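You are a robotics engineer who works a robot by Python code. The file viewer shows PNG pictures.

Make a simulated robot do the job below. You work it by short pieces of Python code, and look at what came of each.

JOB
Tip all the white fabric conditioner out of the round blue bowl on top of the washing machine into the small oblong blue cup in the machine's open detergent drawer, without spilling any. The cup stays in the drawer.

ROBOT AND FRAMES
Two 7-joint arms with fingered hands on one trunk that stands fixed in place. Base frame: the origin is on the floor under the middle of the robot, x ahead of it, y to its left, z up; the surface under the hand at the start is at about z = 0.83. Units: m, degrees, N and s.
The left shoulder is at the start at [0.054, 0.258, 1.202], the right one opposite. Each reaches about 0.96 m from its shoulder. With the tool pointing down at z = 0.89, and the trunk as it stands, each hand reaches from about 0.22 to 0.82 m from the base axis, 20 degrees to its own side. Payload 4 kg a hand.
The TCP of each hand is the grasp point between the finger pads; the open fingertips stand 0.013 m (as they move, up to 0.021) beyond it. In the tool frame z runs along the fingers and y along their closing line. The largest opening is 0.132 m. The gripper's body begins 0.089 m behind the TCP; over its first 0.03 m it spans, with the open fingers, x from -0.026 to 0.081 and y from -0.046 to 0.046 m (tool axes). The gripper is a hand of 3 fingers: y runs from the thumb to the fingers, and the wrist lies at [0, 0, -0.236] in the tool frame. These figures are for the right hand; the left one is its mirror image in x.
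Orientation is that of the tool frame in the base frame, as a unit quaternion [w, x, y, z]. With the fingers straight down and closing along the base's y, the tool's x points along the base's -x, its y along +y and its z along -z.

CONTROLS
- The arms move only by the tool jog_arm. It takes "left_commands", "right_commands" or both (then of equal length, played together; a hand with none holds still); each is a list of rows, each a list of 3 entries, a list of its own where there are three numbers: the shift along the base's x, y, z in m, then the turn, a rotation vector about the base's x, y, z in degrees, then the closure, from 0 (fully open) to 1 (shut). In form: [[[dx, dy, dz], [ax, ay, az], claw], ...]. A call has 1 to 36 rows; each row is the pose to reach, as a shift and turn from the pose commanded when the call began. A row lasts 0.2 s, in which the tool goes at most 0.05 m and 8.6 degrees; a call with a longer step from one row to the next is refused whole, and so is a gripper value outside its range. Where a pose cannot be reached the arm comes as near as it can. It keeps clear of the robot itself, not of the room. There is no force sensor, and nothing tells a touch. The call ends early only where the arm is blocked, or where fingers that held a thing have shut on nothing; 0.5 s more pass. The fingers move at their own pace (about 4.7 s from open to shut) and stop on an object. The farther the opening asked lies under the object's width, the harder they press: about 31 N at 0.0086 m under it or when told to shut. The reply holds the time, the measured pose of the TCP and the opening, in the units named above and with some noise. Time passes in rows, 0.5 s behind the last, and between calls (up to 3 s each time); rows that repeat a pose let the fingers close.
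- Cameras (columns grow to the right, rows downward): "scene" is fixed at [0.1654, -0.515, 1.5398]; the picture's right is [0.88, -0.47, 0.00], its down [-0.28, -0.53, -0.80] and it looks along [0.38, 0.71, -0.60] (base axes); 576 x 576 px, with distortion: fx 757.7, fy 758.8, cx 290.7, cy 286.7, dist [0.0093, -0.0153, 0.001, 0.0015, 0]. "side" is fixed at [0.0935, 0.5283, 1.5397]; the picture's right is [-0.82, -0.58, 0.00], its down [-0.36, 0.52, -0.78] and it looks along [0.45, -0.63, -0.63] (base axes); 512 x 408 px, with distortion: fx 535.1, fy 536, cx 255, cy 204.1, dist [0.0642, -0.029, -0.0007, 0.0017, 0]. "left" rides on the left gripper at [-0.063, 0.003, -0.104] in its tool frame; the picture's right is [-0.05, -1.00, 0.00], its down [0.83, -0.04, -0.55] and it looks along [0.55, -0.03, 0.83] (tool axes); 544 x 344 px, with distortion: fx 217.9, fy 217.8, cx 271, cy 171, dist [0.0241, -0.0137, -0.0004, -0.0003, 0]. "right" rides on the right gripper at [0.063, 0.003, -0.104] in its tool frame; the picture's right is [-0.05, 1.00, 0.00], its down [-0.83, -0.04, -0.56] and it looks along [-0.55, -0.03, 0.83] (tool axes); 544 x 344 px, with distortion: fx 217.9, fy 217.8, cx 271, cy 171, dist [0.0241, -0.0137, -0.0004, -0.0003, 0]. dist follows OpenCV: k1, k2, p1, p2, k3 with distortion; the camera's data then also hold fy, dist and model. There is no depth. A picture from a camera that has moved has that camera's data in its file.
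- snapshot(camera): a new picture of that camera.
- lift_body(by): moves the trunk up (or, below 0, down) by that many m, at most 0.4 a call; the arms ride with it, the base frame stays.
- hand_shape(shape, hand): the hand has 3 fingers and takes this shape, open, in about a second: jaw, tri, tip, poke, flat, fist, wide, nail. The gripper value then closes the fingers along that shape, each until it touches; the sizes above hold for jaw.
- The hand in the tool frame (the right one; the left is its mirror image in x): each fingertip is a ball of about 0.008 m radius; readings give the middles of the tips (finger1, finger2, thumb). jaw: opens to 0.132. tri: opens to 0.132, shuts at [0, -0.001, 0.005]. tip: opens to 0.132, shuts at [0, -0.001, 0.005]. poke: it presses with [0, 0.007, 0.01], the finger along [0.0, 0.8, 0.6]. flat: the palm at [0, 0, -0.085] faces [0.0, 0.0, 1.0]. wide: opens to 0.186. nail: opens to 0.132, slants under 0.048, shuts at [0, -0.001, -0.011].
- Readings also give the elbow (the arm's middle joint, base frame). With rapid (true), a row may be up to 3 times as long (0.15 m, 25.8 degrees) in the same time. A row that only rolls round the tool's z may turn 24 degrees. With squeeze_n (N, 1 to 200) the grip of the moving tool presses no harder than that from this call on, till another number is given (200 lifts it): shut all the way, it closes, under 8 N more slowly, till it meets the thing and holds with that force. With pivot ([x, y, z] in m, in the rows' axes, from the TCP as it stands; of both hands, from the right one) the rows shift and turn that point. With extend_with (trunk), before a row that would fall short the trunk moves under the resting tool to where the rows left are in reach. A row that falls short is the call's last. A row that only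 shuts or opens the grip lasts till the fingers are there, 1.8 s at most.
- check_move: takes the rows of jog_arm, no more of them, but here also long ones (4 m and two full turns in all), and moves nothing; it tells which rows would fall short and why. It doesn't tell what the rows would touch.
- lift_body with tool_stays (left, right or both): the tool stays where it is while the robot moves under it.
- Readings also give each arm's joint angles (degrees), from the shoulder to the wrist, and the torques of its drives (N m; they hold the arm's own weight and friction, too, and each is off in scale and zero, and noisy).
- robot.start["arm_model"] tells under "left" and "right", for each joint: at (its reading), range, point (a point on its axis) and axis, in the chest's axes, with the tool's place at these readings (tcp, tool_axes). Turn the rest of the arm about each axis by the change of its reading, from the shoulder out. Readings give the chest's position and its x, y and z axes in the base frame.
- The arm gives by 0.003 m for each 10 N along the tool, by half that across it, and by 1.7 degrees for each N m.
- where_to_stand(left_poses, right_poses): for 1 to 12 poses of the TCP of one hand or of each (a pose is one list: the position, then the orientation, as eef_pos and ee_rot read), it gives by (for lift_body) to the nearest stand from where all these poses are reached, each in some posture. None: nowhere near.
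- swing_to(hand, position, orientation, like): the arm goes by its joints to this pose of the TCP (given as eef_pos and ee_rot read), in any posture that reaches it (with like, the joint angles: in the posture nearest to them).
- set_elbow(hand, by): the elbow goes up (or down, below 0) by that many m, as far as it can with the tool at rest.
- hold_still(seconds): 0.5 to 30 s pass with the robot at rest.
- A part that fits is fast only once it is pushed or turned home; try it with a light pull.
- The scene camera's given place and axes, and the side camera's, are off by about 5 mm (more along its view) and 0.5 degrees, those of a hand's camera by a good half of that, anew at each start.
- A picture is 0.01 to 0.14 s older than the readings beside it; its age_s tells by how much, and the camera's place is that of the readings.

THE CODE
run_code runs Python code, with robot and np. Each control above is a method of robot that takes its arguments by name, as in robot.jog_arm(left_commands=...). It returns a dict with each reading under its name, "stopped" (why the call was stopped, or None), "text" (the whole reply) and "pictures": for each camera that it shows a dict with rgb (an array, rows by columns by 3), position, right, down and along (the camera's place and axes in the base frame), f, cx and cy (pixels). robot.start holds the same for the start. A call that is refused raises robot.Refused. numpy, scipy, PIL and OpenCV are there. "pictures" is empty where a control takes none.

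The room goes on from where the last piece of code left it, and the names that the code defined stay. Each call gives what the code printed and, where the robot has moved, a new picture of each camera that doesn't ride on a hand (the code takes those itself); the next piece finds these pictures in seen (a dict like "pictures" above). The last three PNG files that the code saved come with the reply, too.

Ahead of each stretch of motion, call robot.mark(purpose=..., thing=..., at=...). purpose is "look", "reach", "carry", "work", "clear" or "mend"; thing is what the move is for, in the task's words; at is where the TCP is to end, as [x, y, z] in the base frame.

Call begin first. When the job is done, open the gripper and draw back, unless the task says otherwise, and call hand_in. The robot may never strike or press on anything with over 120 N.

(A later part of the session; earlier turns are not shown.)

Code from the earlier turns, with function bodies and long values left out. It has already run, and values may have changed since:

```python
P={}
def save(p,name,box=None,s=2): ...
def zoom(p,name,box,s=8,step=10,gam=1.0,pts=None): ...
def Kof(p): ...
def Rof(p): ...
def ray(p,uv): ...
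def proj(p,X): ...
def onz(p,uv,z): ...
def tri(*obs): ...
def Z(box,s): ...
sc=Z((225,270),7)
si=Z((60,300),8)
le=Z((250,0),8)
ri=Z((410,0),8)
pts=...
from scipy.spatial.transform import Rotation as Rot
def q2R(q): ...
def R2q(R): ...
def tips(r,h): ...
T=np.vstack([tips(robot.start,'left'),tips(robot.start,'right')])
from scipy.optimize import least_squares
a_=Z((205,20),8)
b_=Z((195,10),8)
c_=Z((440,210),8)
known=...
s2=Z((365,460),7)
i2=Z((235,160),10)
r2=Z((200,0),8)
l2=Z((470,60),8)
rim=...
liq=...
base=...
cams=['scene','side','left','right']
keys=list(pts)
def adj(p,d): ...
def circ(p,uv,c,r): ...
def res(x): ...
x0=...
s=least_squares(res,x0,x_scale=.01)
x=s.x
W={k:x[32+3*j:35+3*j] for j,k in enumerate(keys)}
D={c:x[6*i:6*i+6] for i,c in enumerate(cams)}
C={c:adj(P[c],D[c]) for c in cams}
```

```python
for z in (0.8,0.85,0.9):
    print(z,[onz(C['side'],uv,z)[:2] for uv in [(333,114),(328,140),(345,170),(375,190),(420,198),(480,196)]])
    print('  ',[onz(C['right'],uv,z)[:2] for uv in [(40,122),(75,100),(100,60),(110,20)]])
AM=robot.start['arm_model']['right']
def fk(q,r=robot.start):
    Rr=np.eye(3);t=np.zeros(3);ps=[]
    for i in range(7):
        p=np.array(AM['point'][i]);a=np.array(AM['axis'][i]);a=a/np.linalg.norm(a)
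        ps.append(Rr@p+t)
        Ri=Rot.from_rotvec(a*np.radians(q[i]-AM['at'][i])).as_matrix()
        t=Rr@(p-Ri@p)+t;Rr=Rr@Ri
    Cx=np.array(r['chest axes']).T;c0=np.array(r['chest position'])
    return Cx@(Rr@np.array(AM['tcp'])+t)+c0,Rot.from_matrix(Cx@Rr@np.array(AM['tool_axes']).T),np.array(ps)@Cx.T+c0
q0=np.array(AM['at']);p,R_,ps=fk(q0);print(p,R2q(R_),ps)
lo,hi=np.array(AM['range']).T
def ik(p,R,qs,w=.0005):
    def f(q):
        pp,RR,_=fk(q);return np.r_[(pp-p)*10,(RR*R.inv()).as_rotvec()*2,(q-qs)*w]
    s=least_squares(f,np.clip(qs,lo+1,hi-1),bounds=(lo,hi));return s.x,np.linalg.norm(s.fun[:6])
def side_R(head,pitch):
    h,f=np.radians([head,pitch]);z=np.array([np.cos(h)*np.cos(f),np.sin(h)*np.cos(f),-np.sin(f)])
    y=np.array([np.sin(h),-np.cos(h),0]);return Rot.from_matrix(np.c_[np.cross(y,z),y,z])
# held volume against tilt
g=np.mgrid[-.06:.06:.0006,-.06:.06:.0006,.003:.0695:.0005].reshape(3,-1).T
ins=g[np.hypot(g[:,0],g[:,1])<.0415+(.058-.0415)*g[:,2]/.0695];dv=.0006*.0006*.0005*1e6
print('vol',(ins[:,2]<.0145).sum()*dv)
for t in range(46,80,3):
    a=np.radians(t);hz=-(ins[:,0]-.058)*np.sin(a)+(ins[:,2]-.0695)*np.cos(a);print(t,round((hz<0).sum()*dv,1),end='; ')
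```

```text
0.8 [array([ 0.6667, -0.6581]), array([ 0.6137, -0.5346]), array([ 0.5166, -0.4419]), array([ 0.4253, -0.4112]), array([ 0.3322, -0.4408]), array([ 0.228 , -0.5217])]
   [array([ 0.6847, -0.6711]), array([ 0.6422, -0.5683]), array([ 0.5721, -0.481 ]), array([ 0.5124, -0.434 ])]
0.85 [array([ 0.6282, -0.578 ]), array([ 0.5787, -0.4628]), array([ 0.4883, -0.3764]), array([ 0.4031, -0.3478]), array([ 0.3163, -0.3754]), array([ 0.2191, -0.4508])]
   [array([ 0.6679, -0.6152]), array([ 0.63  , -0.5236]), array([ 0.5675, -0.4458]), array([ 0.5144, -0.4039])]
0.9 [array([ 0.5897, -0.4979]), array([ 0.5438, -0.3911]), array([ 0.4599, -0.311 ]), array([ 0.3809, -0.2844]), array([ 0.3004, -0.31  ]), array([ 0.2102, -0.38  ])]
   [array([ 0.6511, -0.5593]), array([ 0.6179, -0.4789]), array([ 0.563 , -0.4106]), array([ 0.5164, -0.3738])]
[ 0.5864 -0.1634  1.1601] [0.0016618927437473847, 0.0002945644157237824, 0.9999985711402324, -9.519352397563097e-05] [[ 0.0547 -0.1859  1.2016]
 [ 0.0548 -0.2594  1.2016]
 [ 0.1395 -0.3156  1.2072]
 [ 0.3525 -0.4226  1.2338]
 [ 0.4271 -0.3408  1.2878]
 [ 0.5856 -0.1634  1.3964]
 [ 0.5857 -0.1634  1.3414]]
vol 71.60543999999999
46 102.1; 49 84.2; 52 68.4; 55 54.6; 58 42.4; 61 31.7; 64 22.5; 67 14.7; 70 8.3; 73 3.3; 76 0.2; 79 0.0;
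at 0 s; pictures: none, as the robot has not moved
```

```python
from scipy.spatial.transform import Slerp
BC=np.array([.5173,-.1676]);ZT=.831;ZR=.9006
cup=(W['A']+W['B']+W['C']+W['D'])/4;print(cup)
u=(W['C']+W['D']-W['A']-W['B']);u[2]=0;u/=np.linalg.norm(u);v=np.array([u[1],-u[0],0]);hu=np.degrees(np.arctan2(u[1],u[0]));print(u,v,hu)
ax=np.cross([0,0,1],u)
def pour_pose(head,pitch,tilt,lip,drop=.032):
    Rt=Rot.from_rotvec(ax*np.radians(tilt));l=u*.06+np.array([0,0,drop])
    return lip-Rt.apply(l),Rt*side_R(head,pitch)
rng=np.random.default_rng(0)
pg=np.r_[BC,ZR-.032]
sols=[]
for i in range(25):
    q,e=ik(pg,side_R(20,25),rng.uniform(lo,hi),1e-5)
    if e<.01: print(q.round(0),fk(q)[2][3])
print()
for i in range(20):
    q,e=ik(*pour_pose(70,25,105,cup+[0,0,.02]),rng.uniform(lo,hi),1e-5)
    if e<.01: print(q.round(0),fk(q)[2][3],fk(q)[2][5])
```

```text
[0.5716 0.2308 0.7923]
[-0.7171  0.6969  0.    ] [0.6969 0.7171 0.    ] 135.81858752392543
[ -15.   -8.    9.  126. -144.   48. -133.] [-0.0487 -0.2184  0.8792]
[ -3.  46. -36. 129. -20. -38. 145.] [ 0.0328 -0.4898  0.951 ]
[  -4.   44.  -13.  130. -164.   38.  -65.] [ 0.0331 -0.4908  0.9519]
[ -12.   23.   -2.  128. -152.   40.  -96.] [-0.0214 -0.3928  0.897 ]
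[ -14.    9.    3.  127. -147.   43. -114.] [-0.0421 -0.3149  0.8793]
[  -4.   44.  -13.  130. -164.   38.  -65.] [ 0.0331 -0.4908  0.9519]
[  48.   68.  -91.  127.  -34.  -45. -171.] [ 0.156  -0.5621  1.0815]
[  -4.   44.  -13.  130. -164.   38.  -65.] [ 0.0331 -0.4908  0.9519]
[  -4.   44.  -13.  130. -164.   38.  -65.] [ 0.0331 -0.4908  0.9519]
[-16.  -5. -13. 134.   7. -48.  73.] [-0.0531 -0.2235  0.88  ]
[-16. -23.  -7. 135.  11. -55.  52.] [-0.0398 -0.1234  0.9034]
[-16. -23.  -7. 135.  11. -55.  52.] [-0.0398 -0.1234  0.9034]
[ 17.  62. -59. 127. -30. -41. 172.] [ 0.102  -0.546   1.0227]
[ -15.   -8.    9.  126. -144.   48. -133.] [-0.0488 -0.2197  0.879 ]
[ 17.  62. -59. 127. -30. -41. 172.] [ 0.102  -0.546   1.0228]

[ 13. -23. -47.  71. -76. -38.  44.] [ 0.1033 -0.1056  0.901 ] [0.361  0.163  0.9375]
[ 28. -12. -65.  72. -58. -53.  53.] [ 0.179  -0.1623  0.8991] [0.361  0.163  0.9375]
[  67.   -4.  -91.   85.  164.   75. -116.] [ 0.3446 -0.2061  1.0299] [0.361  0.163  0.9374]
[  79.   -8. -122.   80.   -6.  -77.   94.] [ 0.3655 -0.1876  1.0807] [0.361  0.163  0.9374]
[  19.  -15.  -47.   90.  131.   47. -159.] [ 0.1418 -0.1482  0.8911] [0.361  0.163  0.9374]
[  84.  -10. -127.   81.   -2.  -77.   99.] [ 0.3713 -0.177   1.105 ] [0.361  0.163  0.9374]
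[ 100.  -21. -125.   78. -162.   74.  -83.] [ 0.3628 -0.1133  1.195 ] [0.361  0.163  0.9374]
[  35.   -7.  -61.   89.  140.   59. -145.] [ 0.2208 -0.1923  0.9113] [0.361  0.163  0.9374]
[ 102.  -23. -127.   78. -160.   74.  -80.] [ 0.3586 -0.1046  1.2038] [0.361  0.163  0.9374]
[  93.  -15. -136.   83.    8.  -77.  109.] [ 0.374  -0.1495  1.1533] [0.361  0.163  0.9374]
at 0 s; pictures: none, as the robot has not moved
```

```python
cmd_p=np.array(robot.start['right_eef_pos']);cmd_R=q2R(robot.start['right_ee_rot'])
def rows_for(poses,claw):
    return [[[float(a) for a in p-cmd_p],[float(a) for a in np.degrees((R*cmd_R.inv()).as_rotvec())],float(claw)] for p,R in poses]
def steps(poses):
    L=[(cmd_p,cmd_R)]+list(poses)
    return max(np.linalg.norm(a[0]-b[0]) for a,b in zip(L,L[1:])),max(np.degrees((a[1]*b[1].inv()).magnitude()) for a,b in zip(L,L[1:]))
def trap(n,a=.2):
    t=np.linspace(0,1,2001);w=np.minimum(1,np.minimum(t,1-t)/a);s=np.cumsum(w);s/=s[-1];return np.interp(np.arange(1,n+1)/n,t,s)
H0,PH=35,20
Rg=side_R(H0,PH);zg=Rg.apply([0,0,1])
pg=np.r_[BC,ZR-.033]+zg*.003
pre=pg-zg*.095
sl=Slerp([0,1],Rot.concatenate([cmd_R,Rg]))
ctrl=np.array([pre[0]+.01,pre[1]+.0,1.06])
poses=[((1-s)**2*cmd_p+2*s*(1-s)*ctrl+s*s*pre,sl(s)) for s in trap(24,.18)]
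print(steps(poses),pre)
q=q0.copy()
for p,R in poses[::2]+[(pg,Rg)]:
    q,e=ik(p,R,q);ps=fk(q)[2];print(p,q.round(0),round(e,3),ps[3],ps[5])
r=robot.check_move(right_commands=rows_for(poses+[(pg,Rg)],0));print(r['text'])
```

```text
(np.float64(0.016734277549165986), np.float64(7.694705323891825)) [ 0.4465 -0.2172  0.8991]
[ 0.5892 -0.1621  1.1564] [ 101.   33.  -66.   95.   96. -115.  -26.] 0.0 [ 0.3536 -0.4209  1.2322] [ 0.5904 -0.1637  1.3928]
[ 0.5769 -0.1672  1.147 ] [  99.   37.  -65.   98.   99. -112.  -19.] 0.0 [ 0.3431 -0.4405  1.2216] [ 0.5822 -0.1857  1.3826]
[ 0.5546 -0.1764  1.128 ] [  94.   45.  -62.  105.  103. -106.   -8.] 0.0 [ 0.3163 -0.4783  1.202 ] [ 0.563  -0.2282  1.3585]
[ 0.5322 -0.1855  1.1057] [ 89.  54. -59. 113. 107. -95.   2.] 0.0 [ 0.276  -0.5184  1.184 ] [ 0.5362 -0.2729  1.3252]
[ 0.5124 -0.1935  1.082 ] [ 83.  64. -58. 121. 109. -83.  11.] 0.0 [ 0.2256 -0.5534  1.1746] [ 0.5039 -0.3127  1.2859]
[ 0.4952 -0.2003  1.0571] [ 77.  75. -58. 128. 111. -68.  18.] 0.0 [ 0.1695 -0.5796  1.1771] [ 0.4672 -0.3451  1.2417]
[ 0.4805 -0.2059  1.0308] [ 73.  84. -62. 135. 111. -52.  25.] 0.0 [ 0.1165 -0.5946  1.1894] [ 0.4273 -0.3685  1.1939]
[ 0.4684 -0.2105  1.0032] [ 68.  92. -67. 141. 107. -34.  33.] 0.0 [ 0.0754 -0.5998  1.2041] [ 0.3861 -0.3814  1.1442]
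[ 0.4589 -0.2138  0.9743] [ 53.  97. -65. 144.  99. -17.  44.] 0.05 [ 0.0568 -0.6001  1.2183] [ 0.3517 -0.3877  1.0921]
[ 0.4519 -0.216   0.9441] [ -0. 106. -18. 144. 146.   8.  12.] 0.005 [ 0.096  -0.5888  1.2799] [ 0.3084 -0.3749  1.0446]
[ 0.4479 -0.217   0.9159] [  5.  97. -29. 144. 152.  16.   7.] 0.002 [ 0.0836 -0.5984  1.2257] [ 0.2792 -0.3576  1.0029]
[ 0.4466 -0.2172  0.9009] [ 10.  93. -39. 144. 150.  22.  10.] 0.006 [ 0.0797 -0.5995  1.1988] [ 0.2667 -0.3462  0.9824]
[ 0.5196 -0.166   0.8666] [ 59.  74. -84. 130. 164.  24.  -5.] 0.007 [ 0.1557 -0.5763  1.1258] [ 0.3374 -0.2936  0.9465]
right hand would fall short: row 17 (row 17: joint 4 at its end (1 is at the shoulder); short by 0.012 m and 6.0 degrees; another posture of the arm reaches the last pose; with extend_with the robot looks for a place from which the rows are in reach)
right fingertips at the last pose, as now bent (base frame): [[0.568, -0.223, 0.877], [0.561, -0.227, 0.855], [0.479, -0.103, 0.866]]
at 0 s; pictures: scene, side
```

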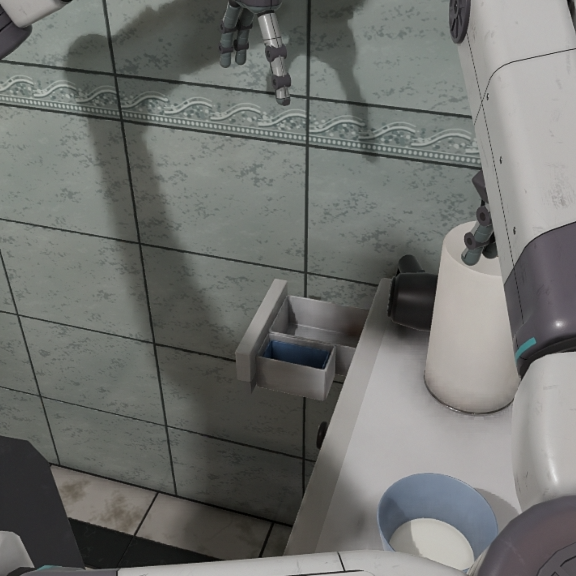

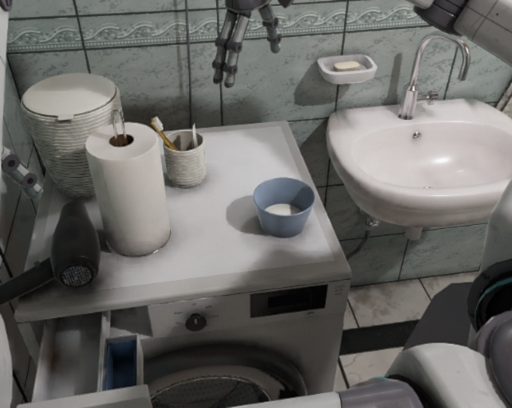

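```python
def ik_el(p,R,qs,ez):
    def f(q):
        pp,RR,ps=fk(q);return np.r_[(pp-p)*10,(RR*R.inv()).as_rotvec()*2,(ps[3][2]-ez)*3]
    L=lo.copy();H=hi.copy();L[[4,6]]=-400;H[[4,6]]=400
    s=least_squares(f,np.clip(qs,L+1,H-1),bounds=(L,H));return s.x,np.linalg.norm(s.fun)
for h in (25,40,55,70):
    R=side_R(h,20)
    for ez in (.92,1.0,1.08,1.16):
        q1,e1=ik_el(pg,R,np.array([20,50,-50,125,-30,-40,150.]),ez)
        print(h,ez,q1.round(0),round(e1,3),fk(q1)[2][3])
print('pour')
for h in (50,70):
  for t in (0,50,105):
    for ez in (.95,1.05,1.13):
        q1,e1=ik_el(*pour_pose(h,20,t,cup+[0,0,{0:.13,50:.04,105:.02}[t]]),np.array([60,0,-90,80,-30,-60,130.]),ez)
        print(h,t,ez,q1.round(0),round(e1,3),fk(q1)[2][3])
```

```text
25 0.92 [-12.  34. -25. 128.  -9. -28. 121.] 0.0 [-0.0138 -0.4392  0.92  ]
25 1.0 [  5.  58. -45. 123. -38. -28. 171.] 0.0 [ 0.0667 -0.5343  1.    ]
25 1.08 [ 43.  69. -86. 122. -48. -36. 199.] 0.0 [ 0.1448 -0.5651  1.08  ]
25 1.16 [  91.   63. -138.  121.  -50.  -46.  219.] 0.0 [ 0.2221 -0.5536  1.16  ]
40 0.92 [-11.  34. -14. 131.  40. -32.  75.] 0.0 [-0.0087 -0.4411  0.92  ]
40 1.0 [ -1.  57. -34. 125.   0. -12. 129.] 0.0 [ 0.0491 -0.5345  1.    ]
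40 1.08 [ 29.  71. -62. 114. -79.  -7. 226.] 0.0 [ 0.1188 -0.5716  1.08  ]
40 1.16 [  88.   70. -126.  114.  -79.  -22.  240.] 0.0 [ 0.1879 -0.5706  1.16  ]
55 0.92 [ -3.  35.  -6. 106. -86.  45. 201.] 0.0 [ 0.0337 -0.4507  0.92  ]
55 1.0 [  4.  56. -27. 108. -60.  24. 190.] 0.0 [ 0.0714 -0.534   1.    ]
55 1.08 [ 28.  71. -63. 119.  10.   6. 130.] 0.0 [ 0.1153 -0.5723  1.08  ]
55 1.16 [  83.   74. -113.  127.  102.    7.   53.] 0.0 [ 0.1691 -0.578   1.16  ]
70 0.92 [  6.  35.  -8.  96. -78.  61. 190.] 0.0 [ 0.0784 -0.4504  0.92  ]
70 1.0 [ 15.  56. -33.  99. -53.  42. 180.] 0.0 [ 0.1062 -0.5297  1.    ]
70 1.08 [ 40.  69. -71. 103. -20.  30. 158.] 0.0 [ 0.1457 -0.5648  1.08  ]
70 1.16 [  88.   69. -126.  111.   22.   25.  125.] 0.0 [ 0.1931 -0.5684  1.16  ]
pour
50 0 0.95 [ 48.  13. -75.  90.  -1. -28. 137.] 0.0 [ 0.2799 -0.3076  0.95  ]
50 0 1.05 [  72.   17. -102.   86.  -20.  -25.  185.] 0.0 [ 0.3519 -0.3303  1.05  ]
50 0 1.13 [  88.   13. -121.   84.  -31.  -27.  216.] 0.0 [ 0.3842 -0.3111  1.13  ]
50 50 0.95 [ 49.   9. -85.  80. -35. -40. 125.] 0.0 [ 0.2838 -0.2835  0.95  ]
50 50 1.05 [  73.    9. -113.   82.  -26.  -48.  151.] 0.0 [ 0.3592 -0.2844  1.05  ]
50 50 1.13 [  89.    2. -132.   83.  -19.  -53.  170.] 0.0 [ 0.388 -0.249  1.13 ]
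50 105 0.95 [ 50.   2. -94.  70. -60. -55.  98.] 0.0 [ 0.284  -0.2381  0.95  ]
50 105 1.05 [  74.   -3. -124.   73.  -34.  -70.  114.] 0.0 [ 0.3568 -0.2134  1.05  ]
50 105 1.13 [  89.  -14. -144.   77.  -15.  -78.  129.] 0.0 [ 0.3727 -0.1587  1.13  ]
70 0 0.95 [ 47.  12. -61.  90.  58. -32.  71.] 0.0 [ 0.2808 -0.3033  0.95  ]
70 0 1.05 [ 71.  19. -96.  88.  38.  -6. 118.] 0.0 [ 0.3488 -0.3424  1.05  ]
70 0 1.13 [  80.   18. -106.   86.   36.   -0.  128.] 0.164 [ 0.3676 -0.3378  1.0908]
70 50 0.95 [ 48.   9. -74.  89.   7. -42.  77.] 0.0 [ 0.2837 -0.2841  0.95  ]
70 50 1.05 [  72.   14. -102.   88.    4.  -35.  112.] 0.0 [ 0.356  -0.3103  1.05  ]
70 50 1.13 [  88.   10. -121.   87.   -2.  -32.  138.] 0.0 [ 0.3865 -0.293   1.13  ]
70 105 0.95 [ 50.  -1. -89.  79. -33. -63.  66.] 0.0 [ 0.2817 -0.2206  0.95  ]
70 105 1.05 [  73.   -2. -114.   82.  -14.  -70.   87.] 0.0 [ 0.3574 -0.2176  1.05  ]
70 105 1.13 [  89.   -8. -130.   85.   -0.  -72.  103.] 0.0 [ 0.3799 -0.1856  1.13  ]
at 0 s; pictures: none, as the robot has not moved
```

```python
H0,PH=25,20
Rg=side_R(H0,PH);zg=Rg.apply([0,0,1]);hd=np.array([np.cos(np.radians(H0)),np.sin(np.radians(H0)),0])
pg=np.r_[BC,ZR-.033]+hd*.003
for back,z in((.05,.93),(.04,.95),(.03,.96),(.06,.95)):
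    pre=np.r_[BC,z]-hd*back
    for ez in(.92,.95,.98):
        q1,e1=ik_el(pre,Rg,np.array([-10,40,-28,135,-15,-27,135.]),ez);print(back,z,ez,q1.round(0),round(e1,3),fk(q1)[2][3])
pre=np.r_[BC,.95]-hd*.035
q1,e1=ik_el(pre,Rg,np.array([-10,40,-28,135,-15,-27,135.]),.94)
for s in np.linspace(0,1,11):
    p,R,ps=fk(q0+(q1-q0)*s);tp=p+R.apply([[.012,.074,.005],[-.012,.074,.005],[0,-.075,.004]])
    print(round(s,1),p,R.apply([0,0,1]),'tips',tp[:,2].min().round(3),'roll dist',(np.hypot(tp[:,0]-.718,tp[:,1]-.029).min()-.06).round(3),'el',ps[3],'wr',ps[5])
print(tri((C['side'],(185,139)),(C['right'],(272,181))), tri((C['side'],(156,122)),(C['right'],(292,210))))
```

```text
0.05 0.93 0.92 [-23.  30. -15. 144.   2. -35. 105.] 0.042 [-0.072  -0.4219  0.9298]
0.05 0.93 0.95 [-23.  38. -16. 143.  -4. -33. 116.] 0.0 [-0.0587 -0.4598  0.95  ]
0.05 0.93 0.98 [-22.  47. -19. 141. -14. -30. 134.] 0.0 [-0.0351 -0.5026  0.98  ]
0.04 0.95 0.92 [-19.  35. -17. 144.  -1. -37. 114.] 0.072 [-0.0448 -0.4466  0.9345]
0.04 0.95 0.95 [-19.  41. -18. 144.  -5. -36. 122.] 0.019 [-0.0337 -0.4762  0.9536]
0.04 0.95 0.98 [-17.  49. -20. 143. -11. -34. 134.] 0.0 [-0.0158 -0.5089  0.98  ]
0.03 0.96 0.92 [-15.  36. -18. 144.  -1. -39. 115.] 0.062 [-0.0275 -0.4505  0.9313]
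0.03 0.96 0.95 [-15.  43. -20. 144.  -4. -38. 123.] 0.014 [-0.0157 -0.4814  0.9524]
0.03 0.96 0.98 [-13.  50. -22. 143.  -9. -36. 135.] 0.0 [ 0.0019 -0.5132  0.98  ]
0.06 0.95 0.92 [-24.  39. -16. 144.  -9. -31. 122.] 0.164 [-0.0615 -0.4648  0.9553]
0.06 0.95 0.95 [-24.  44. -16. 144. -12. -31. 129.] 0.108 [-0.0519 -0.4877  0.9717]
0.06 0.95 0.98 [-24.  49. -16. 144. -15. -30. 136.] 0.056 [-0.0401 -0.5099  0.9904]
0.0 [ 0.5864 -0.1634  1.1601] [ 0.0033 -0.0002 -1.    ] tips 1.155 roll dist 0.108 el [ 0.3525 -0.4226  1.2338] wr [ 0.5856 -0.1634  1.3964]
0.1 [ 0.6028 -0.139   1.0959] [ 0.0729  0.1058 -0.9917] tips 1.083 roll dist 0.071 el [ 0.3511 -0.4261  1.1744] wr [ 0.5855 -0.1639  1.3303]
0.2 [ 0.6113 -0.1181  1.0409] [ 0.1507  0.2138 -0.9652] tips 1.018 roll dist 0.048 el [ 0.3378 -0.4297  1.1169] wr [ 0.5757 -0.1686  1.269 ]
0.3 [ 0.6134 -0.103   0.9961] [ 0.2376  0.3135 -0.9194] tips 0.963 roll dist 0.038 el [ 0.3135 -0.4335  1.0634] wr [ 0.5573 -0.1771  1.2134]
0.4 [ 0.6102 -0.0955  0.9617] [ 0.3333  0.3947 -0.8562] tips 0.922 roll dist 0.041 el [ 0.2791 -0.4374  1.0163] wr [ 0.5315 -0.1888  1.1641]
0.5 [ 0.6022 -0.0966  0.9372] [ 0.4356  0.4497 -0.7798] tips 0.896 roll dist 0.061 el [ 0.2362 -0.4413  0.9773] wr [ 0.4993 -0.2029  1.1216]
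0.6 [ 0.5894 -0.1062  0.9223] [ 0.5398  0.4754 -0.6948] tips 0.883 roll dist 0.095 el [ 0.1866 -0.4454  0.9479] wr [ 0.4618 -0.2186  1.0865]
0.7 [ 0.5712 -0.1228  0.9163] [ 0.6396  0.4736 -0.6055] tips 0.884 roll dist 0.138 el [ 0.1325 -0.4495  0.9293] wr [ 0.4201 -0.2347  1.0594]
0.8 [ 0.5477 -0.1435  0.9191] [ 0.7283  0.4518 -0.5152] tips 0.896 roll dist 0.185 el [ 0.0762 -0.4538  0.9221] wr [ 0.3756 -0.2503  1.0409]
0.9 [ 0.519  -0.1647  0.9304] [ 0.8006  0.4216 -0.4259] tips 0.918 roll dist 0.208 el [ 0.02   -0.458   0.9265] wr [ 0.3299 -0.2643  1.0311]
1.0 [ 0.4861 -0.1822  0.9495] [ 0.8529  0.3963 -0.3398] tips 0.937 roll dist 0.236 el [-0.0337 -0.4623  0.9421] wr [ 0.2846 -0.2758  1.0299]
(array([ 0.7646, -0.168 ,  0.9399]), [0.0016, 0.0016]) (array([ 0.8041, -0.1339,  0.9805]), [0.0021, 0.0021])
at 0 s; pictures: none, as the robot has not moved
```

```python
HP=np.array([[.012,.074,.005],[-.012,.074,.005],[0,-.075,.004],[.02,.075,-.05],[-.02,.075,-.05],[0,-.075,-.05],[.085,.03,-.09],[.085,-.03,-.09]])
def swing_eval(qa,qb):
    zmin=9;dr=9;dt=9
    for s in np.linspace(0,1,21):
        p,R,ps=fk(qa+(qb-qa)*s);tp=p+R.apply(HP)
        zmin=min(zmin,tp[:,2].min());m=tp[:,2]<1.08
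        if m.any():dr=min(dr,np.hypot(tp[m,0]-.718,tp[m,1]-.029).min()-.06)
        dt=min(dt,np.linalg.norm(tp-[.765,-.168,.96],axis=1).min()-.05)
    return round(zmin,3),round(dr,3),round(dt,3)
for h,ph,pos in [(25,30,(.51,-.18,1.02)),(15,30,(.51,-.19,1.02)),(15,35,(.50,-.18,1.02)),(20,35,(.50,-.19,1.01)),(20,40,(.49,-.185,1.0)),(10,40,(.49,-.185,1.0)),(20,45,(.49,-.185,1.0))]:
    for ez in(.99,1.03):
        q1,e1=ik_el(np.array(pos),side_R(h,ph),np.array([10,40,-28,135,-15,-50,135.]),ez)
        print(h,ph,pos,ez,q1.round(0),round(e1,3),swing_eval(q0,q1))
```

```text
25 30 (0.51, -0.18, 1.02) 0.99 [ 14.  56. -30. 144.  15. -55. 132.] 0.294 (np.float64(0.943), np.float64(0.08), np.float64(0.05))
25 30 (0.51, -0.18, 1.02) 1.03 [ 18.  65. -37. 144.  11. -49. 143.] 0.272 (np.float64(0.943), np.float64(0.096), np.float64(0.051))
15 30 (0.51, -0.19, 1.02) 0.99 [ 18.  53. -38. 144.   0. -66. 144.] 0.289 (np.float64(0.935), np.float64(0.086), np.float64(0.05))
15 30 (0.51, -0.19, 1.02) 1.03 [ 24.  62. -46. 144.  -1. -62. 154.] 0.286 (np.float64(0.937), np.float64(0.098), np.float64(0.052))
15 35 (0.5, -0.18, 1.02) 0.99 [ 25.  44. -40. 144.  10. -82. 137.] 0.361 (np.float64(0.953), np.float64(0.081), np.float64(0.07))
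15 35 (0.5, -0.18, 1.02) 1.03 [ 33.  54. -48. 144.  11. -76. 147.] 0.38 (np.float64(0.951), np.float64(0.095), np.float64(0.066))
20 35 (0.5, -0.19, 1.01) 0.99 [ 19.  50. -32. 144.  18. -70. 131.] 0.37 (np.float64(0.947), np.float64(0.081), np.float64(0.062))
20 35 (0.5, -0.19, 1.01) 1.03 [ 24.  61. -40. 144.  16. -62. 142.] 0.372 (np.float64(0.942), np.float64(0.096), np.float64(0.056))
20 40 (0.49, -0.185, 1.0) 0.99 [ 23.  45. -32. 144.  24. -83. 128.] 0.379 (np.float64(0.955), np.float64(0.082), np.float64(0.078))
20 40 (0.49, -0.185, 1.0) 1.03 [ 29.  55. -39. 144.  27. -75. 136.] 0.397 (np.float64(0.953), np.float64(0.093), np.float64(0.07))
10 40 (0.49, -0.185, 1.0) 0.99 [ 27.  42. -42. 144.   9. -92. 140.] 0.324 (np.float64(0.943), np.float64(0.086), np.float64(0.073))
10 40 (0.49, -0.185, 1.0) 1.03 [ 35.  50. -51. 144.  13. -88. 149.] 0.356 (np.float64(0.943), np.float64(0.098), np.float64(0.071))
20 45 (0.49, -0.185, 1.0) 0.99 [ 27.  43. -31. 144.  31. -90. 127.] 0.304 (np.float64(0.968), np.float64(0.086), np.float64(0.09))
20 45 (0.49, -0.185, 1.0) 1.03 [ 33.  53. -37. 144.  36. -84. 134.] 0.326 (np.float64(0.968), np.float64(0.097), np.float64(0.085))
at 0 s; pictures: none, as the robot has not moved
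```

```python
fb=onz(C['side'],(406,116),.85);print('tap base',fb)
def onplane(p,uv,p0,n):
    o,d=ray(p,uv);return o+d*((p0-o)@n)/(d@n)
print([onplane(C['side'],uv,fb,v) for uv in [(420,47),(440,36),(466,50),(463,78)]])
for h in (55,65,72):
  hd=np.array([np.cos(np.radians(h)),np.sin(np.radians(h)),0])
  for back,z,ph in((.10,.95,20),(.10,.99,22),(.12,.97,20)):
    for ez in(1.08,1.14,1.2):
        q1,e1=ik_el(np.r_[BC,z]-hd*back,side_R(h,ph),np.array([70,70,-100,125,10,20,125.]),ez)
        print(h,back,z,ez,q1.round(0),round(e1,3),fk(q1)[2][3],[float(a) for a in swing_eval(q0,q1)])
```

```text
tap base [ 0.4715 -0.6725  0.85  ]
[array([ 0.4728, -0.6737,  1.0295]), array([ 0.419 , -0.6214,  1.0846]), array([ 0.3422, -0.5468,  1.0983]), array([ 0.3313, -0.5361,  1.0463])]
55 0.1 0.95 1.08 [ 117.  102. -147.  127.  -16.   20.  159.] 0.239 [ 0.0101 -0.5947  1.1578] [0.94, 0.29, 0.137]
55 0.1 0.95 1.14 [ 116.  101. -147.  127.  -12.   19.  155.] 0.064 [ 0.016  -0.5958  1.1607] [0.938, 0.288, 0.132]
55 0.1 0.95 1.2 [  73.   98. -107.  132.   14.   17.  132.] 0.0 [ 0.0361 -0.5999  1.2   ] [0.92, 0.188, 0.077]
55 0.1 0.99 1.08 [ 130.  109. -147.  126.  -46.   28.  192.] 0.163 [-0.0101 -0.5863  1.1291] [0.981, 0.284, 0.167]
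55 0.1 0.99 1.14 [ 128.  106. -147.  126.  -39.   26.  186.] 0.0 [ 0.0003 -0.5904  1.14  ] [0.977, 0.279, 0.164]
55 0.1 0.99 1.2 [  83.  101. -110.  131.  -11.   19.  161.] 0.0 [ 0.0186 -0.5985  1.2   ] [0.977, 0.254, 0.12]
55 0.12 0.97 1.08 [ 125.  111. -147.  126.  -37.   29.  179.] 0.163 [-0.0276 -0.5823  1.129 ] [0.961, 0.31, 0.16]
55 0.12 0.97 1.14 [ 122.  108. -147.  126.  -29.   27.  172.] 0.0 [-0.0174 -0.587   1.14  ] [0.957, 0.305, 0.152]
55 0.12 0.97 1.2 [  84.  103. -115.  131.   -1.   21.  147.] 0.0 [ 0.0058 -0.5969  1.2   ] [0.956, 0.267, 0.109]
65 0.1 0.95 1.08 [ 119.   95. -147.  119.  -12.   32.  156.] 0.281 [ 0.0506 -0.5991  1.1716] [0.94, 0.271, 0.128]
65 0.1 0.95 1.14 [ 119.   94. -147.  118.  -10.   33.  155.] 0.105 [ 0.057  -0.5994  1.1742] [0.938, 0.268, 0.123]
65 0.1 0.95 1.2 [ 30.  93. -61. 120.   1.  32. 146.] 0.0 [ 0.072 -0.6    1.2  ] [0.937, 0.216, 0.083]
65 0.1 0.99 1.08 [ 129.  100. -147.  119.  -30.   36.  176.] 0.241 [ 0.0305 -0.5965  1.1559] [0.98, 0.271, 0.165]
65 0.1 0.99 1.14 [ 128.   98. -147.  119.  -26.   36.  174.] 0.071 [ 0.04   -0.5979  1.1624] [0.978, 0.265, 0.158]
65 0.1 0.99 1.2 [ 70.  95. -93. 121. -13.  33. 163.] 0.0 [ 0.0544 -0.6005  1.2   ] [0.977, 0.233, 0.103]
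65 0.12 0.97 1.08 [ 125.  102. -147.  118.  -24.   38.  168.] 0.233 [ 0.0198 -0.5953  1.1537] [0.96, 0.293, 0.157]
65 0.12 0.97 1.14 [ 124.  100. -147.  117.  -21.   38.  165.] 0.061 [ 0.029  -0.5969  1.1594] [0.958, 0.288, 0.154]
65 0.12 0.97 1.2 [ 71.  96. -99. 119.  -6.  35. 153.] 0.0 [ 0.0469 -0.6004  1.2   ] [0.957, 0.249, 0.101]
72 0.1 0.95 1.08 [ -5.  71.  -9. 105. -39.  51. 176.] 0.0 [ 0.0598 -0.578   1.08  ] [0.937, 0.201, 0.064]
72 0.1 0.95 1.14 [  1.  82. -23. 108. -22.  45. 164.] 0.0 [ 0.0771 -0.5941  1.14  ] [0.937, 0.221, 0.076]
72 0.1 0.95 1.2 [ 119.   87. -147.  111.   -6.   42.  151.] 0.031 [ 0.0978 -0.5975  1.19  ] [0.937, 0.246, 0.096]
72 0.1 0.99 1.08 [ -6.  70.  -1. 108. -45.  55. 187.] 0.0 [ 0.0587 -0.578   1.08  ] [0.977, 0.197, 0.079]
72 0.1 0.99 1.14 [ 127.   92. -147.  113.  -19.   43.  167.] 0.131 [ 0.0735 -0.5994  1.1819] [0.978, 0.25, 0.139]
72 0.1 0.99 1.2 [ -0.  92. -22. 113. -13.  42. 162.] 0.0 [ 0.0842 -0.5992  1.2   ] [0.977, 0.233, 0.099]
72 0.12 0.97 1.08 [-11.  70.   1. 106. -40.  55. 179.] 0.0 [ 0.0466 -0.578   1.08  ] [0.957, 0.198, 0.067]
72 0.12 0.97 1.14 [ 123.   93. -147.  111.  -14.   45.  159.] 0.119 [ 0.0675 -0.5994  1.1785] [0.958, 0.27, 0.135]
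72 0.12 0.97 1.2 [ 11.  93. -37. 111.  -7.  45. 154.] 0.0 [ 0.0802 -0.5995  1.2   ] [0.957, 0.233, 0.094]
at 0 s; pictures: none, as the robot has not moved
```

```python
wl=[onz(C['side'],uv,0) for uv in [(352,287),(420,279),(478,272)]];print(wl,[w@u for w in wl])
print('sink back',[onplane(C['side'],uv,wl[0],u) for uv in [(337,111),(470,98)]])
zs=onplane(C['side'],(400,104),wl[0],u)[2];fb=onz(C['side'],(406,116),zs)
TAP=np.array([onplane(C['side'],uv,fb,v) for uv in [(420,47),(440,36),(455,39),(466,50),(463,78)]]);print(zs,TAP)
wl2=[onz(C['scene'],uv,0) for uv in [(55,465),(158,492),(290,525)]];print('left wall v from cup',[(w-cup)@v for w in wl2])
def PS(p,R):return [float(a) for a in p]+R2q(R)
hd=np.array([np.cos(np.radians(28)),np.sin(np.radians(28)),0])
print(robot.where_to_stand(right_poses=[PS(np.r_[BC,.98]-hd*.09,side_R(28,20)),PS(pg,side_R(28,20)),PS(*pour_pose(70,20,50,cup+[0,0,.04])),PS(*pour_pose(70,20,110,cup+[0,0,.02]))])['text'])
CH={'chest axes':robot.start['chest axes'],'chest position':np.array(robot.start['chest position'])+[0,0,.10]}
fk.__defaults__=(CH,)
def tap_eval(qa,qb):
    d=9
    for s in np.linspace(0,1,21):
        ps=fk(qa+(qb-qa)*s)[2]
        for a,b in((ps[1],ps[3]),(ps[3],ps[4]),(ps[4],ps[5])):
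            for t in np.linspace(0,1,8):d=min(d,np.linalg.norm(TAP-(a+(b-a)*t),axis=1).min())
    return round(float(d),3)
for h in (20,28):
  hd=np.array([np.cos(np.radians(h)),np.sin(np.radians(h)),0])
  for back,z,ph in((.09,.95,20),(.09,.98,20)):
    for ez in(1.02,1.06,1.1):
        q1,e1=ik_el(np.r_[BC,z]-hd*back,side_R(h,ph),np.array([-10,40,-28,135,-15,-27,135.]),ez)
        print(h,back,z,ez,q1.round(0),round(e1,3),fk(q1)[2][3],[float(a) for a in swing_eval(q0,q1)],tap_eval(q0,q1))
for ez in (1.02,1.08,1.14):
    print(ik_el(pg,side_R(28,20),np.array([-10,40,-28,135,-15,-27,135.]),ez)[0].round(0))
    for h,t in((55,0),(70,50),(70,105)):
        q1,e1=ik_el(*pour_pose(h,20,t,cup+[0,0,{0:.13,50:.04,105:.02}[t]]),np.array([60,0,-90,80,-30,-60,130.]),ez);print('  ',h,t,ez,q1.round(0),round(e1,3))
```

```text
[array([ 0.5918, -0.8209,  0.    ]), array([ 0.3974, -1.0083,  0.    ]), array([ 0.2291, -1.1725,  0.    ])] [np.float64(-0.9965152416589852), np.float64(-0.9877298496084664), np.float64(-0.9814786883046055)]
sink back [array([ 0.6866, -0.7234,  0.7726]), array([ 0.4027, -1.0155,  0.7693])]
0.7740820703336558 [[ 0.5141 -0.8058  0.9733]
 [ 0.4544 -0.7477  1.0345]
 [ 0.4072 -0.7018  1.0533]
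 [ 0.3692 -0.6649  1.0497]
 [ 0.3571 -0.6531  0.992 ]]
left wall v from cup [np.float64(0.2597343967032315), np.float64(0.2550915462032854), np.float64(0.25418272367840467)]
by: 0.0
20 0.09 0.95 1.02 [-36.  -1.  -8. 142.  22. -33.  60.] 0.04 [-0.1551 -0.2465  1.033 ] [0.937, 0.078, 0.176] 0.307
20 0.09 0.95 1.06 [-34.  31. -17. 133. -29. -18. 132.] 0.0 [-0.1199 -0.4251  1.06  ] [0.912, 0.029, 0.044] 0.264
20 0.09 0.95 1.1 [-29.  49. -22. 129. -55. -23. 173.] 0.0 [-0.0594 -0.5097  1.1   ] [0.919, 0.142, 0.058] 0.244
20 0.09 0.98 1.02 [-35.  10. -12. 144.   7. -30.  82.] 0.05 [-0.1515 -0.3139  1.0354] [0.967, 0.05, 0.166] 0.291
20 0.09 0.98 1.06 [-35.  30. -16. 139. -21. -23. 123.] 0.0 [-0.1237 -0.421   1.06  ] [0.928, 0.02, 0.076] 0.265
20 0.09 0.98 1.1 [-31.  48. -19. 135. -45. -25. 161.] 0.0 [-0.07   -0.5046  1.1   ] [0.923, 0.118, 0.048] 0.245
28 0.09 0.95 1.02 [-32.   1.   1. 143.  42. -43.  48.] 0.0 [-0.1377 -0.2637  1.02  ] [0.937, 0.086, 0.17] 0.304
28 0.09 0.95 1.06 [-35.  30.  -9. 139.  15. -20.  89.] 0.0 [-0.122  -0.4229  1.06  ] [0.925, 0.021, 0.111] 0.265
28 0.09 0.95 1.1 [-33.  46. -14. 130. -35. -10. 151.] 0.0 [-0.0776 -0.5006  1.1   ] [0.919, 0.106, 0.041] 0.246
28 0.09 0.98 1.02 [-33.  20.  -5. 144.  27. -31.  74.] 0.076 [-0.1321 -0.3723  1.0395] [0.964, 0.048, 0.153] 0.278
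28 0.09 0.98 1.06 [-35.  29.  -8. 143.  17. -25.  89.] 0.0 [-0.1239 -0.4208  1.06  ] [0.948, 0.03, 0.126] 0.265
28 0.09 0.98 1.1 [-35.  45. -12. 137. -16. -16. 131.] 0.0 [-0.0878 -0.4947  1.1   ] [0.923, 0.065, 0.042] 0.248
[ -9.  35. -29. 109. -31.  -9. 144.]
   55 0 1.02 [ 40.   9. -71.  76.   6. -13. 119.] 0.0
   70 50 1.02 [ 40.   5. -72.  74.  -2. -29.  77.] 0.0
   70 105 1.02 [ 40.  -5. -85.  61. -49. -51.  76.] 0.0
[  8.  53. -49. 104. -72. -16. 205.]
   55 0 1.08 [ 56.  13. -88.  65. -70.  -4. 216.] 0.0
   70 50 1.08 [ 58.   9. -96.  72. -10. -26. 111.] 0.0
   70 105 1.08 [  58.   -5. -111.   64.  -28.  -61.   90.] 0.0
[ 38.  62. -86. 104. -70. -30. 219.]
   55 0 1.14 [  71.   12. -108.   65.  -75.  -12.  241.] 0.0
   70 50 1.14 [  72.    8. -115.   71.  -17.  -26.  139.] 0.0
   70 105 1.14 [  72.  -10. -129.   67.  -13.  -66.  104.] 0.0
at 0 s; pictures: scene, side
```

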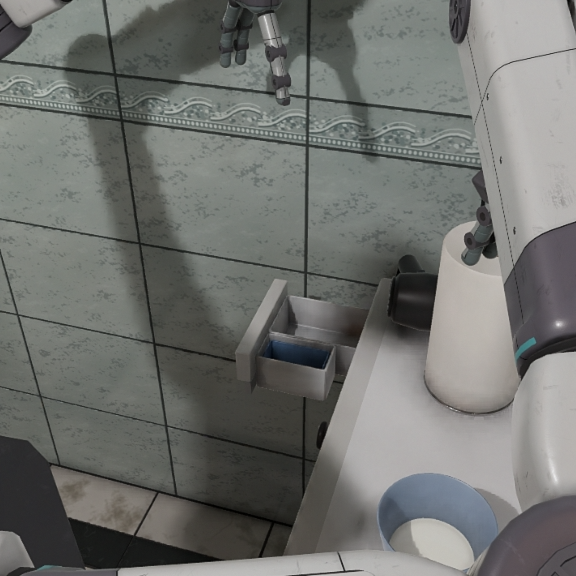

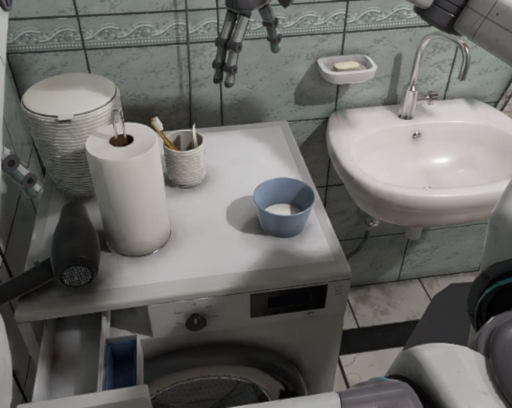

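```python
fk.__defaults__=(robot.start,)
def sv(q):
    p,R,_=fk(q);J=[]
    for i in range(7):
        d=q.copy();d[i]+=.1;pp,RR,_=fk(d);J.append(np.r_[(pp-p),(RR*R.inv()).as_rotvec()*.25]/np.radians(.1))
    return round(float(np.linalg.svd(np.array(J))[1][-1]),3)
def hv(h):return np.array([np.cos(np.radians(h)),np.sin(np.radians(h)),0])
for h in (50,58,66):
  for back,z in((.095,.935),(.09,.95)):
    for ez in(1.06,1.1,1.14):
        q1,e1=ik_el(np.r_[BC,z]-hv(h)*back,side_R(h,20),np.array([5,80,-30,115,-15,30,150.]),ez)
        print(h,back,z,ez,q1.round(0),round(e1,3),sv(q1),[float(a) for a in swing_eval(q0,q1)],tap_eval(q0,q1))
def sim(h,ez,hp=70):
    pre=np.r_[BC,.94]-hv(h)*.095;R=side_R(h,20);pg=np.r_[BC,ZR-.033]
    q,_=ik_el(pre,R,np.array([5,80,-30,115,-15,30,150.]),ez)
    K=[(pre,R),(pg,R),(pg+[0,0,.04],R),pour_pose(hp,20,0,cup+[0,0,.14]),pour_pose(hp,20,50,cup+[0,0,.045]),pour_pose(hp,20,110,cup+[0,0,.02])]
    for a,b in zip(K,K[1:]):
        S=Slerp([0,1],Rot.concatenate([a[1],b[1]]))
        for i,s in enumerate(np.linspace(.1,1,10)):
            q,e=ik(a[0]+(b[0]-a[0])*s,S(s),q)
            if i%5==4:print('  ',q.round(0),round(e,3),sv(q),fk(q)[2][3])
for h in (55,66):print(h);sim(h,1.1)
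```

```text
50 0.095 0.935 1.06 [-34.  61.  11. 123. -56.  26. 191.] 0.0 0.081 [0.922, 0.192, 0.049] 0.205
50 0.095 0.935 1.1 [ 112.  101. -147.  136.   17.    8.  125.] 0.193 0.029 [0.894, 0.236, 0.094] 0.203
50 0.095 0.935 1.14 [ 112.  101. -147.  136.   18.    8.  125.] 0.074 0.028 [0.894, 0.234, 0.093] 0.202
50 0.09 0.95 1.06 [-32.  61.  13. 124. -59.  27. 196.] 0.0 0.078 [0.937, 0.192, 0.051] 0.204
50 0.09 0.95 1.1 [ 114.  102. -147.  134.    2.    9.  142.] 0.187 0.032 [0.925, 0.259, 0.115] 0.204
50 0.09 0.95 1.14 [ 113.  101. -147.  135.    5.    9.  138.] 0.068 0.031 [0.921, 0.25, 0.111] 0.204
58 0.095 0.935 1.06 [-26.  63.   7. 117. -49.  35. 184.] 0.0 0.087 [0.922, 0.194, 0.048] 0.185
58 0.095 0.935 1.1 [-31.  71.   7. 119. -35.  29. 174.] 0.0 0.066 [0.922, 0.206, 0.07] 0.175
58 0.095 0.935 1.14 [-43.  79.  13. 122. -18.  24. 159.] 0.0 0.046 [0.91, 0.121, 0.049] 0.164
58 0.09 0.95 1.06 [-25.  63.   8. 118. -51.  36. 188.] 0.0 0.087 [0.937, 0.193, 0.052] 0.187
58 0.09 0.95 1.1 [-31.  71.   9. 120. -38.  30. 178.] 0.0 0.066 [0.937, 0.21, 0.069] 0.177
58 0.09 0.95 1.14 [ 117.   97. -147.  125.   -8.   22.  152.] 0.086 0.043 [0.938, 0.273, 0.131] 0.188
66 0.095 0.935 1.06 [-14.  66.  -2. 110. -45.  45. 180.] 0.0 0.078 [0.922, 0.196, 0.053] 0.166
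66 0.095 0.935 1.1 [-16.  74.  -5. 111. -33.  40. 171.] 0.0 0.055 [0.922, 0.211, 0.064] 0.159
66 0.095 0.935 1.14 [-19.  82.  -8. 114. -19.  35. 161.] 0.0 0.029 [0.922, 0.193, 0.075] 0.155
66 0.09 0.95 1.06 [-13.  66.  -0. 111. -47.  45. 183.] 0.0 0.078 [0.937, 0.194, 0.058] 0.168
66 0.09 0.95 1.1 [-16.  74.  -3. 112. -35.  40. 175.] 0.0 0.055 [0.937, 0.21, 0.065] 0.162
66 0.09 0.95 1.14 [-20.  81.  -4. 115. -22.  35. 165.] 0.0 0.031 [0.937, 0.224, 0.082] 0.158
55
   [ -8.  71. -21. 118. -35.  18. 172.] 0.0 0.062 [ 0.0505 -0.577   1.0774]
   [ 12.  65. -43. 111. -37.  15. 172.] 0.0 0.057 [ 0.0915 -0.5586  1.0419]
   [ 16.  68. -45. 114. -34.  13. 172.] 0.0 0.051 [ 0.0969 -0.567   1.0605]
   [ 19.  72. -48. 116. -31.  12. 172.] 0.0 0.044 [ 0.1016 -0.5742  1.079 ]
   [ 65.  49. -93. 105. -22.   0. 172.] 0.0 0.057 [ 0.2615 -0.4945  1.0662]
   [  73.   19. -100.   79.  -14.    4.  172.] 0.0 0.079 [ 0.3549 -0.3403  1.0613]
   [  88.   15. -118.   83.  -16.  -12.  169.] 0.0 0.07 [ 0.383  -0.3195  1.1311]
   [ 100.    4. -134.   86.   -8.  -29.  161.] 0.0 0.081 [ 0.3957 -0.2619  1.1936]
   [ 109.  -13. -145.   91.    9.  -52.  144.] 0.0 0.106 [ 0.38   -0.1647  1.2414]
   [ 104.  -23. -146.   86.   16.  -72.  119.] 0.0 0.134 [ 0.3615 -0.1106  1.2118]
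66
   [  6.  70. -29. 109. -36.  34. 172.] 0.0 0.071 [ 0.0784 -0.5739  1.0716]
   [ 19.  64. -45. 104. -39.  30. 172.] 0.0 0.079 [ 0.1116 -0.5539  1.0392]
   [ 23.  67. -49. 106. -35.  29. 172.] 0.0 0.072 [ 0.1165 -0.5629  1.0587]
   [ 28.  70. -53. 109. -32.  27. 172.] 0.0 0.065 [ 0.1207 -0.5704  1.078 ]
   [ 66.  48. -93. 102. -22.   8. 172.] 0.0 0.064 [ 0.2667 -0.4924  1.0707]
   [  73.   19. -100.   79.  -14.    4.  172.] 0.0 0.079 [ 0.3549 -0.3403  1.0612]
   [  88.   15. -118.   83.  -16.  -12.  170.] 0.0 0.07 [ 0.383  -0.3194  1.1313]
   [ 100.    4. -134.   86.   -8.  -29.  161.] 0.0 0.081 [ 0.3957 -0.2617  1.194 ]
   [ 109.  -13. -145.   91.    9.  -52.  144.] 0.0 0.106 [ 0.3798 -0.1643  1.2418]
   [ 104.  -23. -146.   86.   16.  -72.  119.] 0.0 0.134 [ 0.3615 -0.1106  1.2118]
at 0 s; pictures: none, as the robot has not moved
```

```python
def plan(h,ph,hp,back=.09,z=.92,n=12):
    R=side_R(h,ph);pre=np.r_[BC,z]-hv(h)*back;pg=np.r_[BC,ZR-.033]
    sl=Slerp([0,1],Rot.concatenate([cmd_R,R]));ctrl=np.array([pre[0]+.02,pre[1]-.01,1.03])
    K=[((1-s)**2*cmd_p+2*s*(1-s)*ctrl+s*s*pre,sl(s)) for s in np.arange(1,n+1)/n]
    K+=[(pg,R),(pg+[0,0,.04],R),pour_pose(hp,ph,0,cup+[0,0,.14]),pour_pose(hp,ph,25,cup+[0,0,.09]),pour_pose(hp,ph,50,cup+[0,0,.045]),pour_pose(hp,ph,80,cup+[0,0,.025]),pour_pose(hp,ph,115,cup+[0,0,.02])]
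    K+=K[n-1:-1][::-1]
    return K
for h,ph in((45,20),(55,20),(65,20),(45,25),(55,25),(65,25),(55,15),(65,15)):
    r=robot.check_move(right_commands=rows_for(plan(h,ph,68),0));print(h,ph,r['text'].split('right fingertips')[0])
print(r.keys())
```

```text
45 20 right hand would fall short: row 17, 18, 19, 20, 21, 22 (row 17: joint 3, 5 at its end (1 is at the shoulder); short by 0.011 m and 18.0 degrees; another posture of the arm reaches the last pose; with extend_with the robot looks for a place from which the rows are in reach)

55 20 right hand would fall short: row 17, 18, 19, 20, 21, 22 (row 17: joint 3, 5 at its end (1 is at the shoulder); short by 0.011 m and 18.0 degrees; another posture of the arm reaches the last pose; with extend_with the robot looks for a place from which the rows are in reach)

65 20 right hand would fall short: row 17, 18, 19, 20, 21, 22 (row 17: joint 3, 5 at its end (1 is at the shoulder); short by 0.011 m and 18.0 degrees; another posture of the arm reaches the last pose; with extend_with the robot looks for a place from which the rows are in reach)

45 25 right hand would fall short: row 12, 13, 14, 15, 16, 17 (row 12: joint 3 at its end (1 is at the shoulder); short by 0.005 m and 3.0 degrees; another posture of the arm reaches the last pose; with extend_with the robot looks for a place from which the rows are in reach)

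55 25 every row is in reach

65 25 every row is in reach

55 15 right hand would fall short: row 13, 14, 15, 16, 17, 18, 19, 20, 21 (row 13: joint 3, 5 at its end (1 is at the shoulder); short by 0.102 m and 0.0 degrees; another posture of the arm reaches the last pose; with extend_with the robot looks for a place from which the rows are in reach)

65 15 right hand would fall short: row 12 (row 12: joint 5 at its end (1 is at the shoulder); short by 0.009 m and 5.0 degrees; another posture of the arm reaches the last pose; with extend_with the robot looks for a place from which the rows are in reach)

dict_keys(['stopped', 'text', 'right hand would fall short', 'right fingertips at the last pose, as now bent (base frame)', 'pictures'])
at 0 s; pictures: scene, side
```

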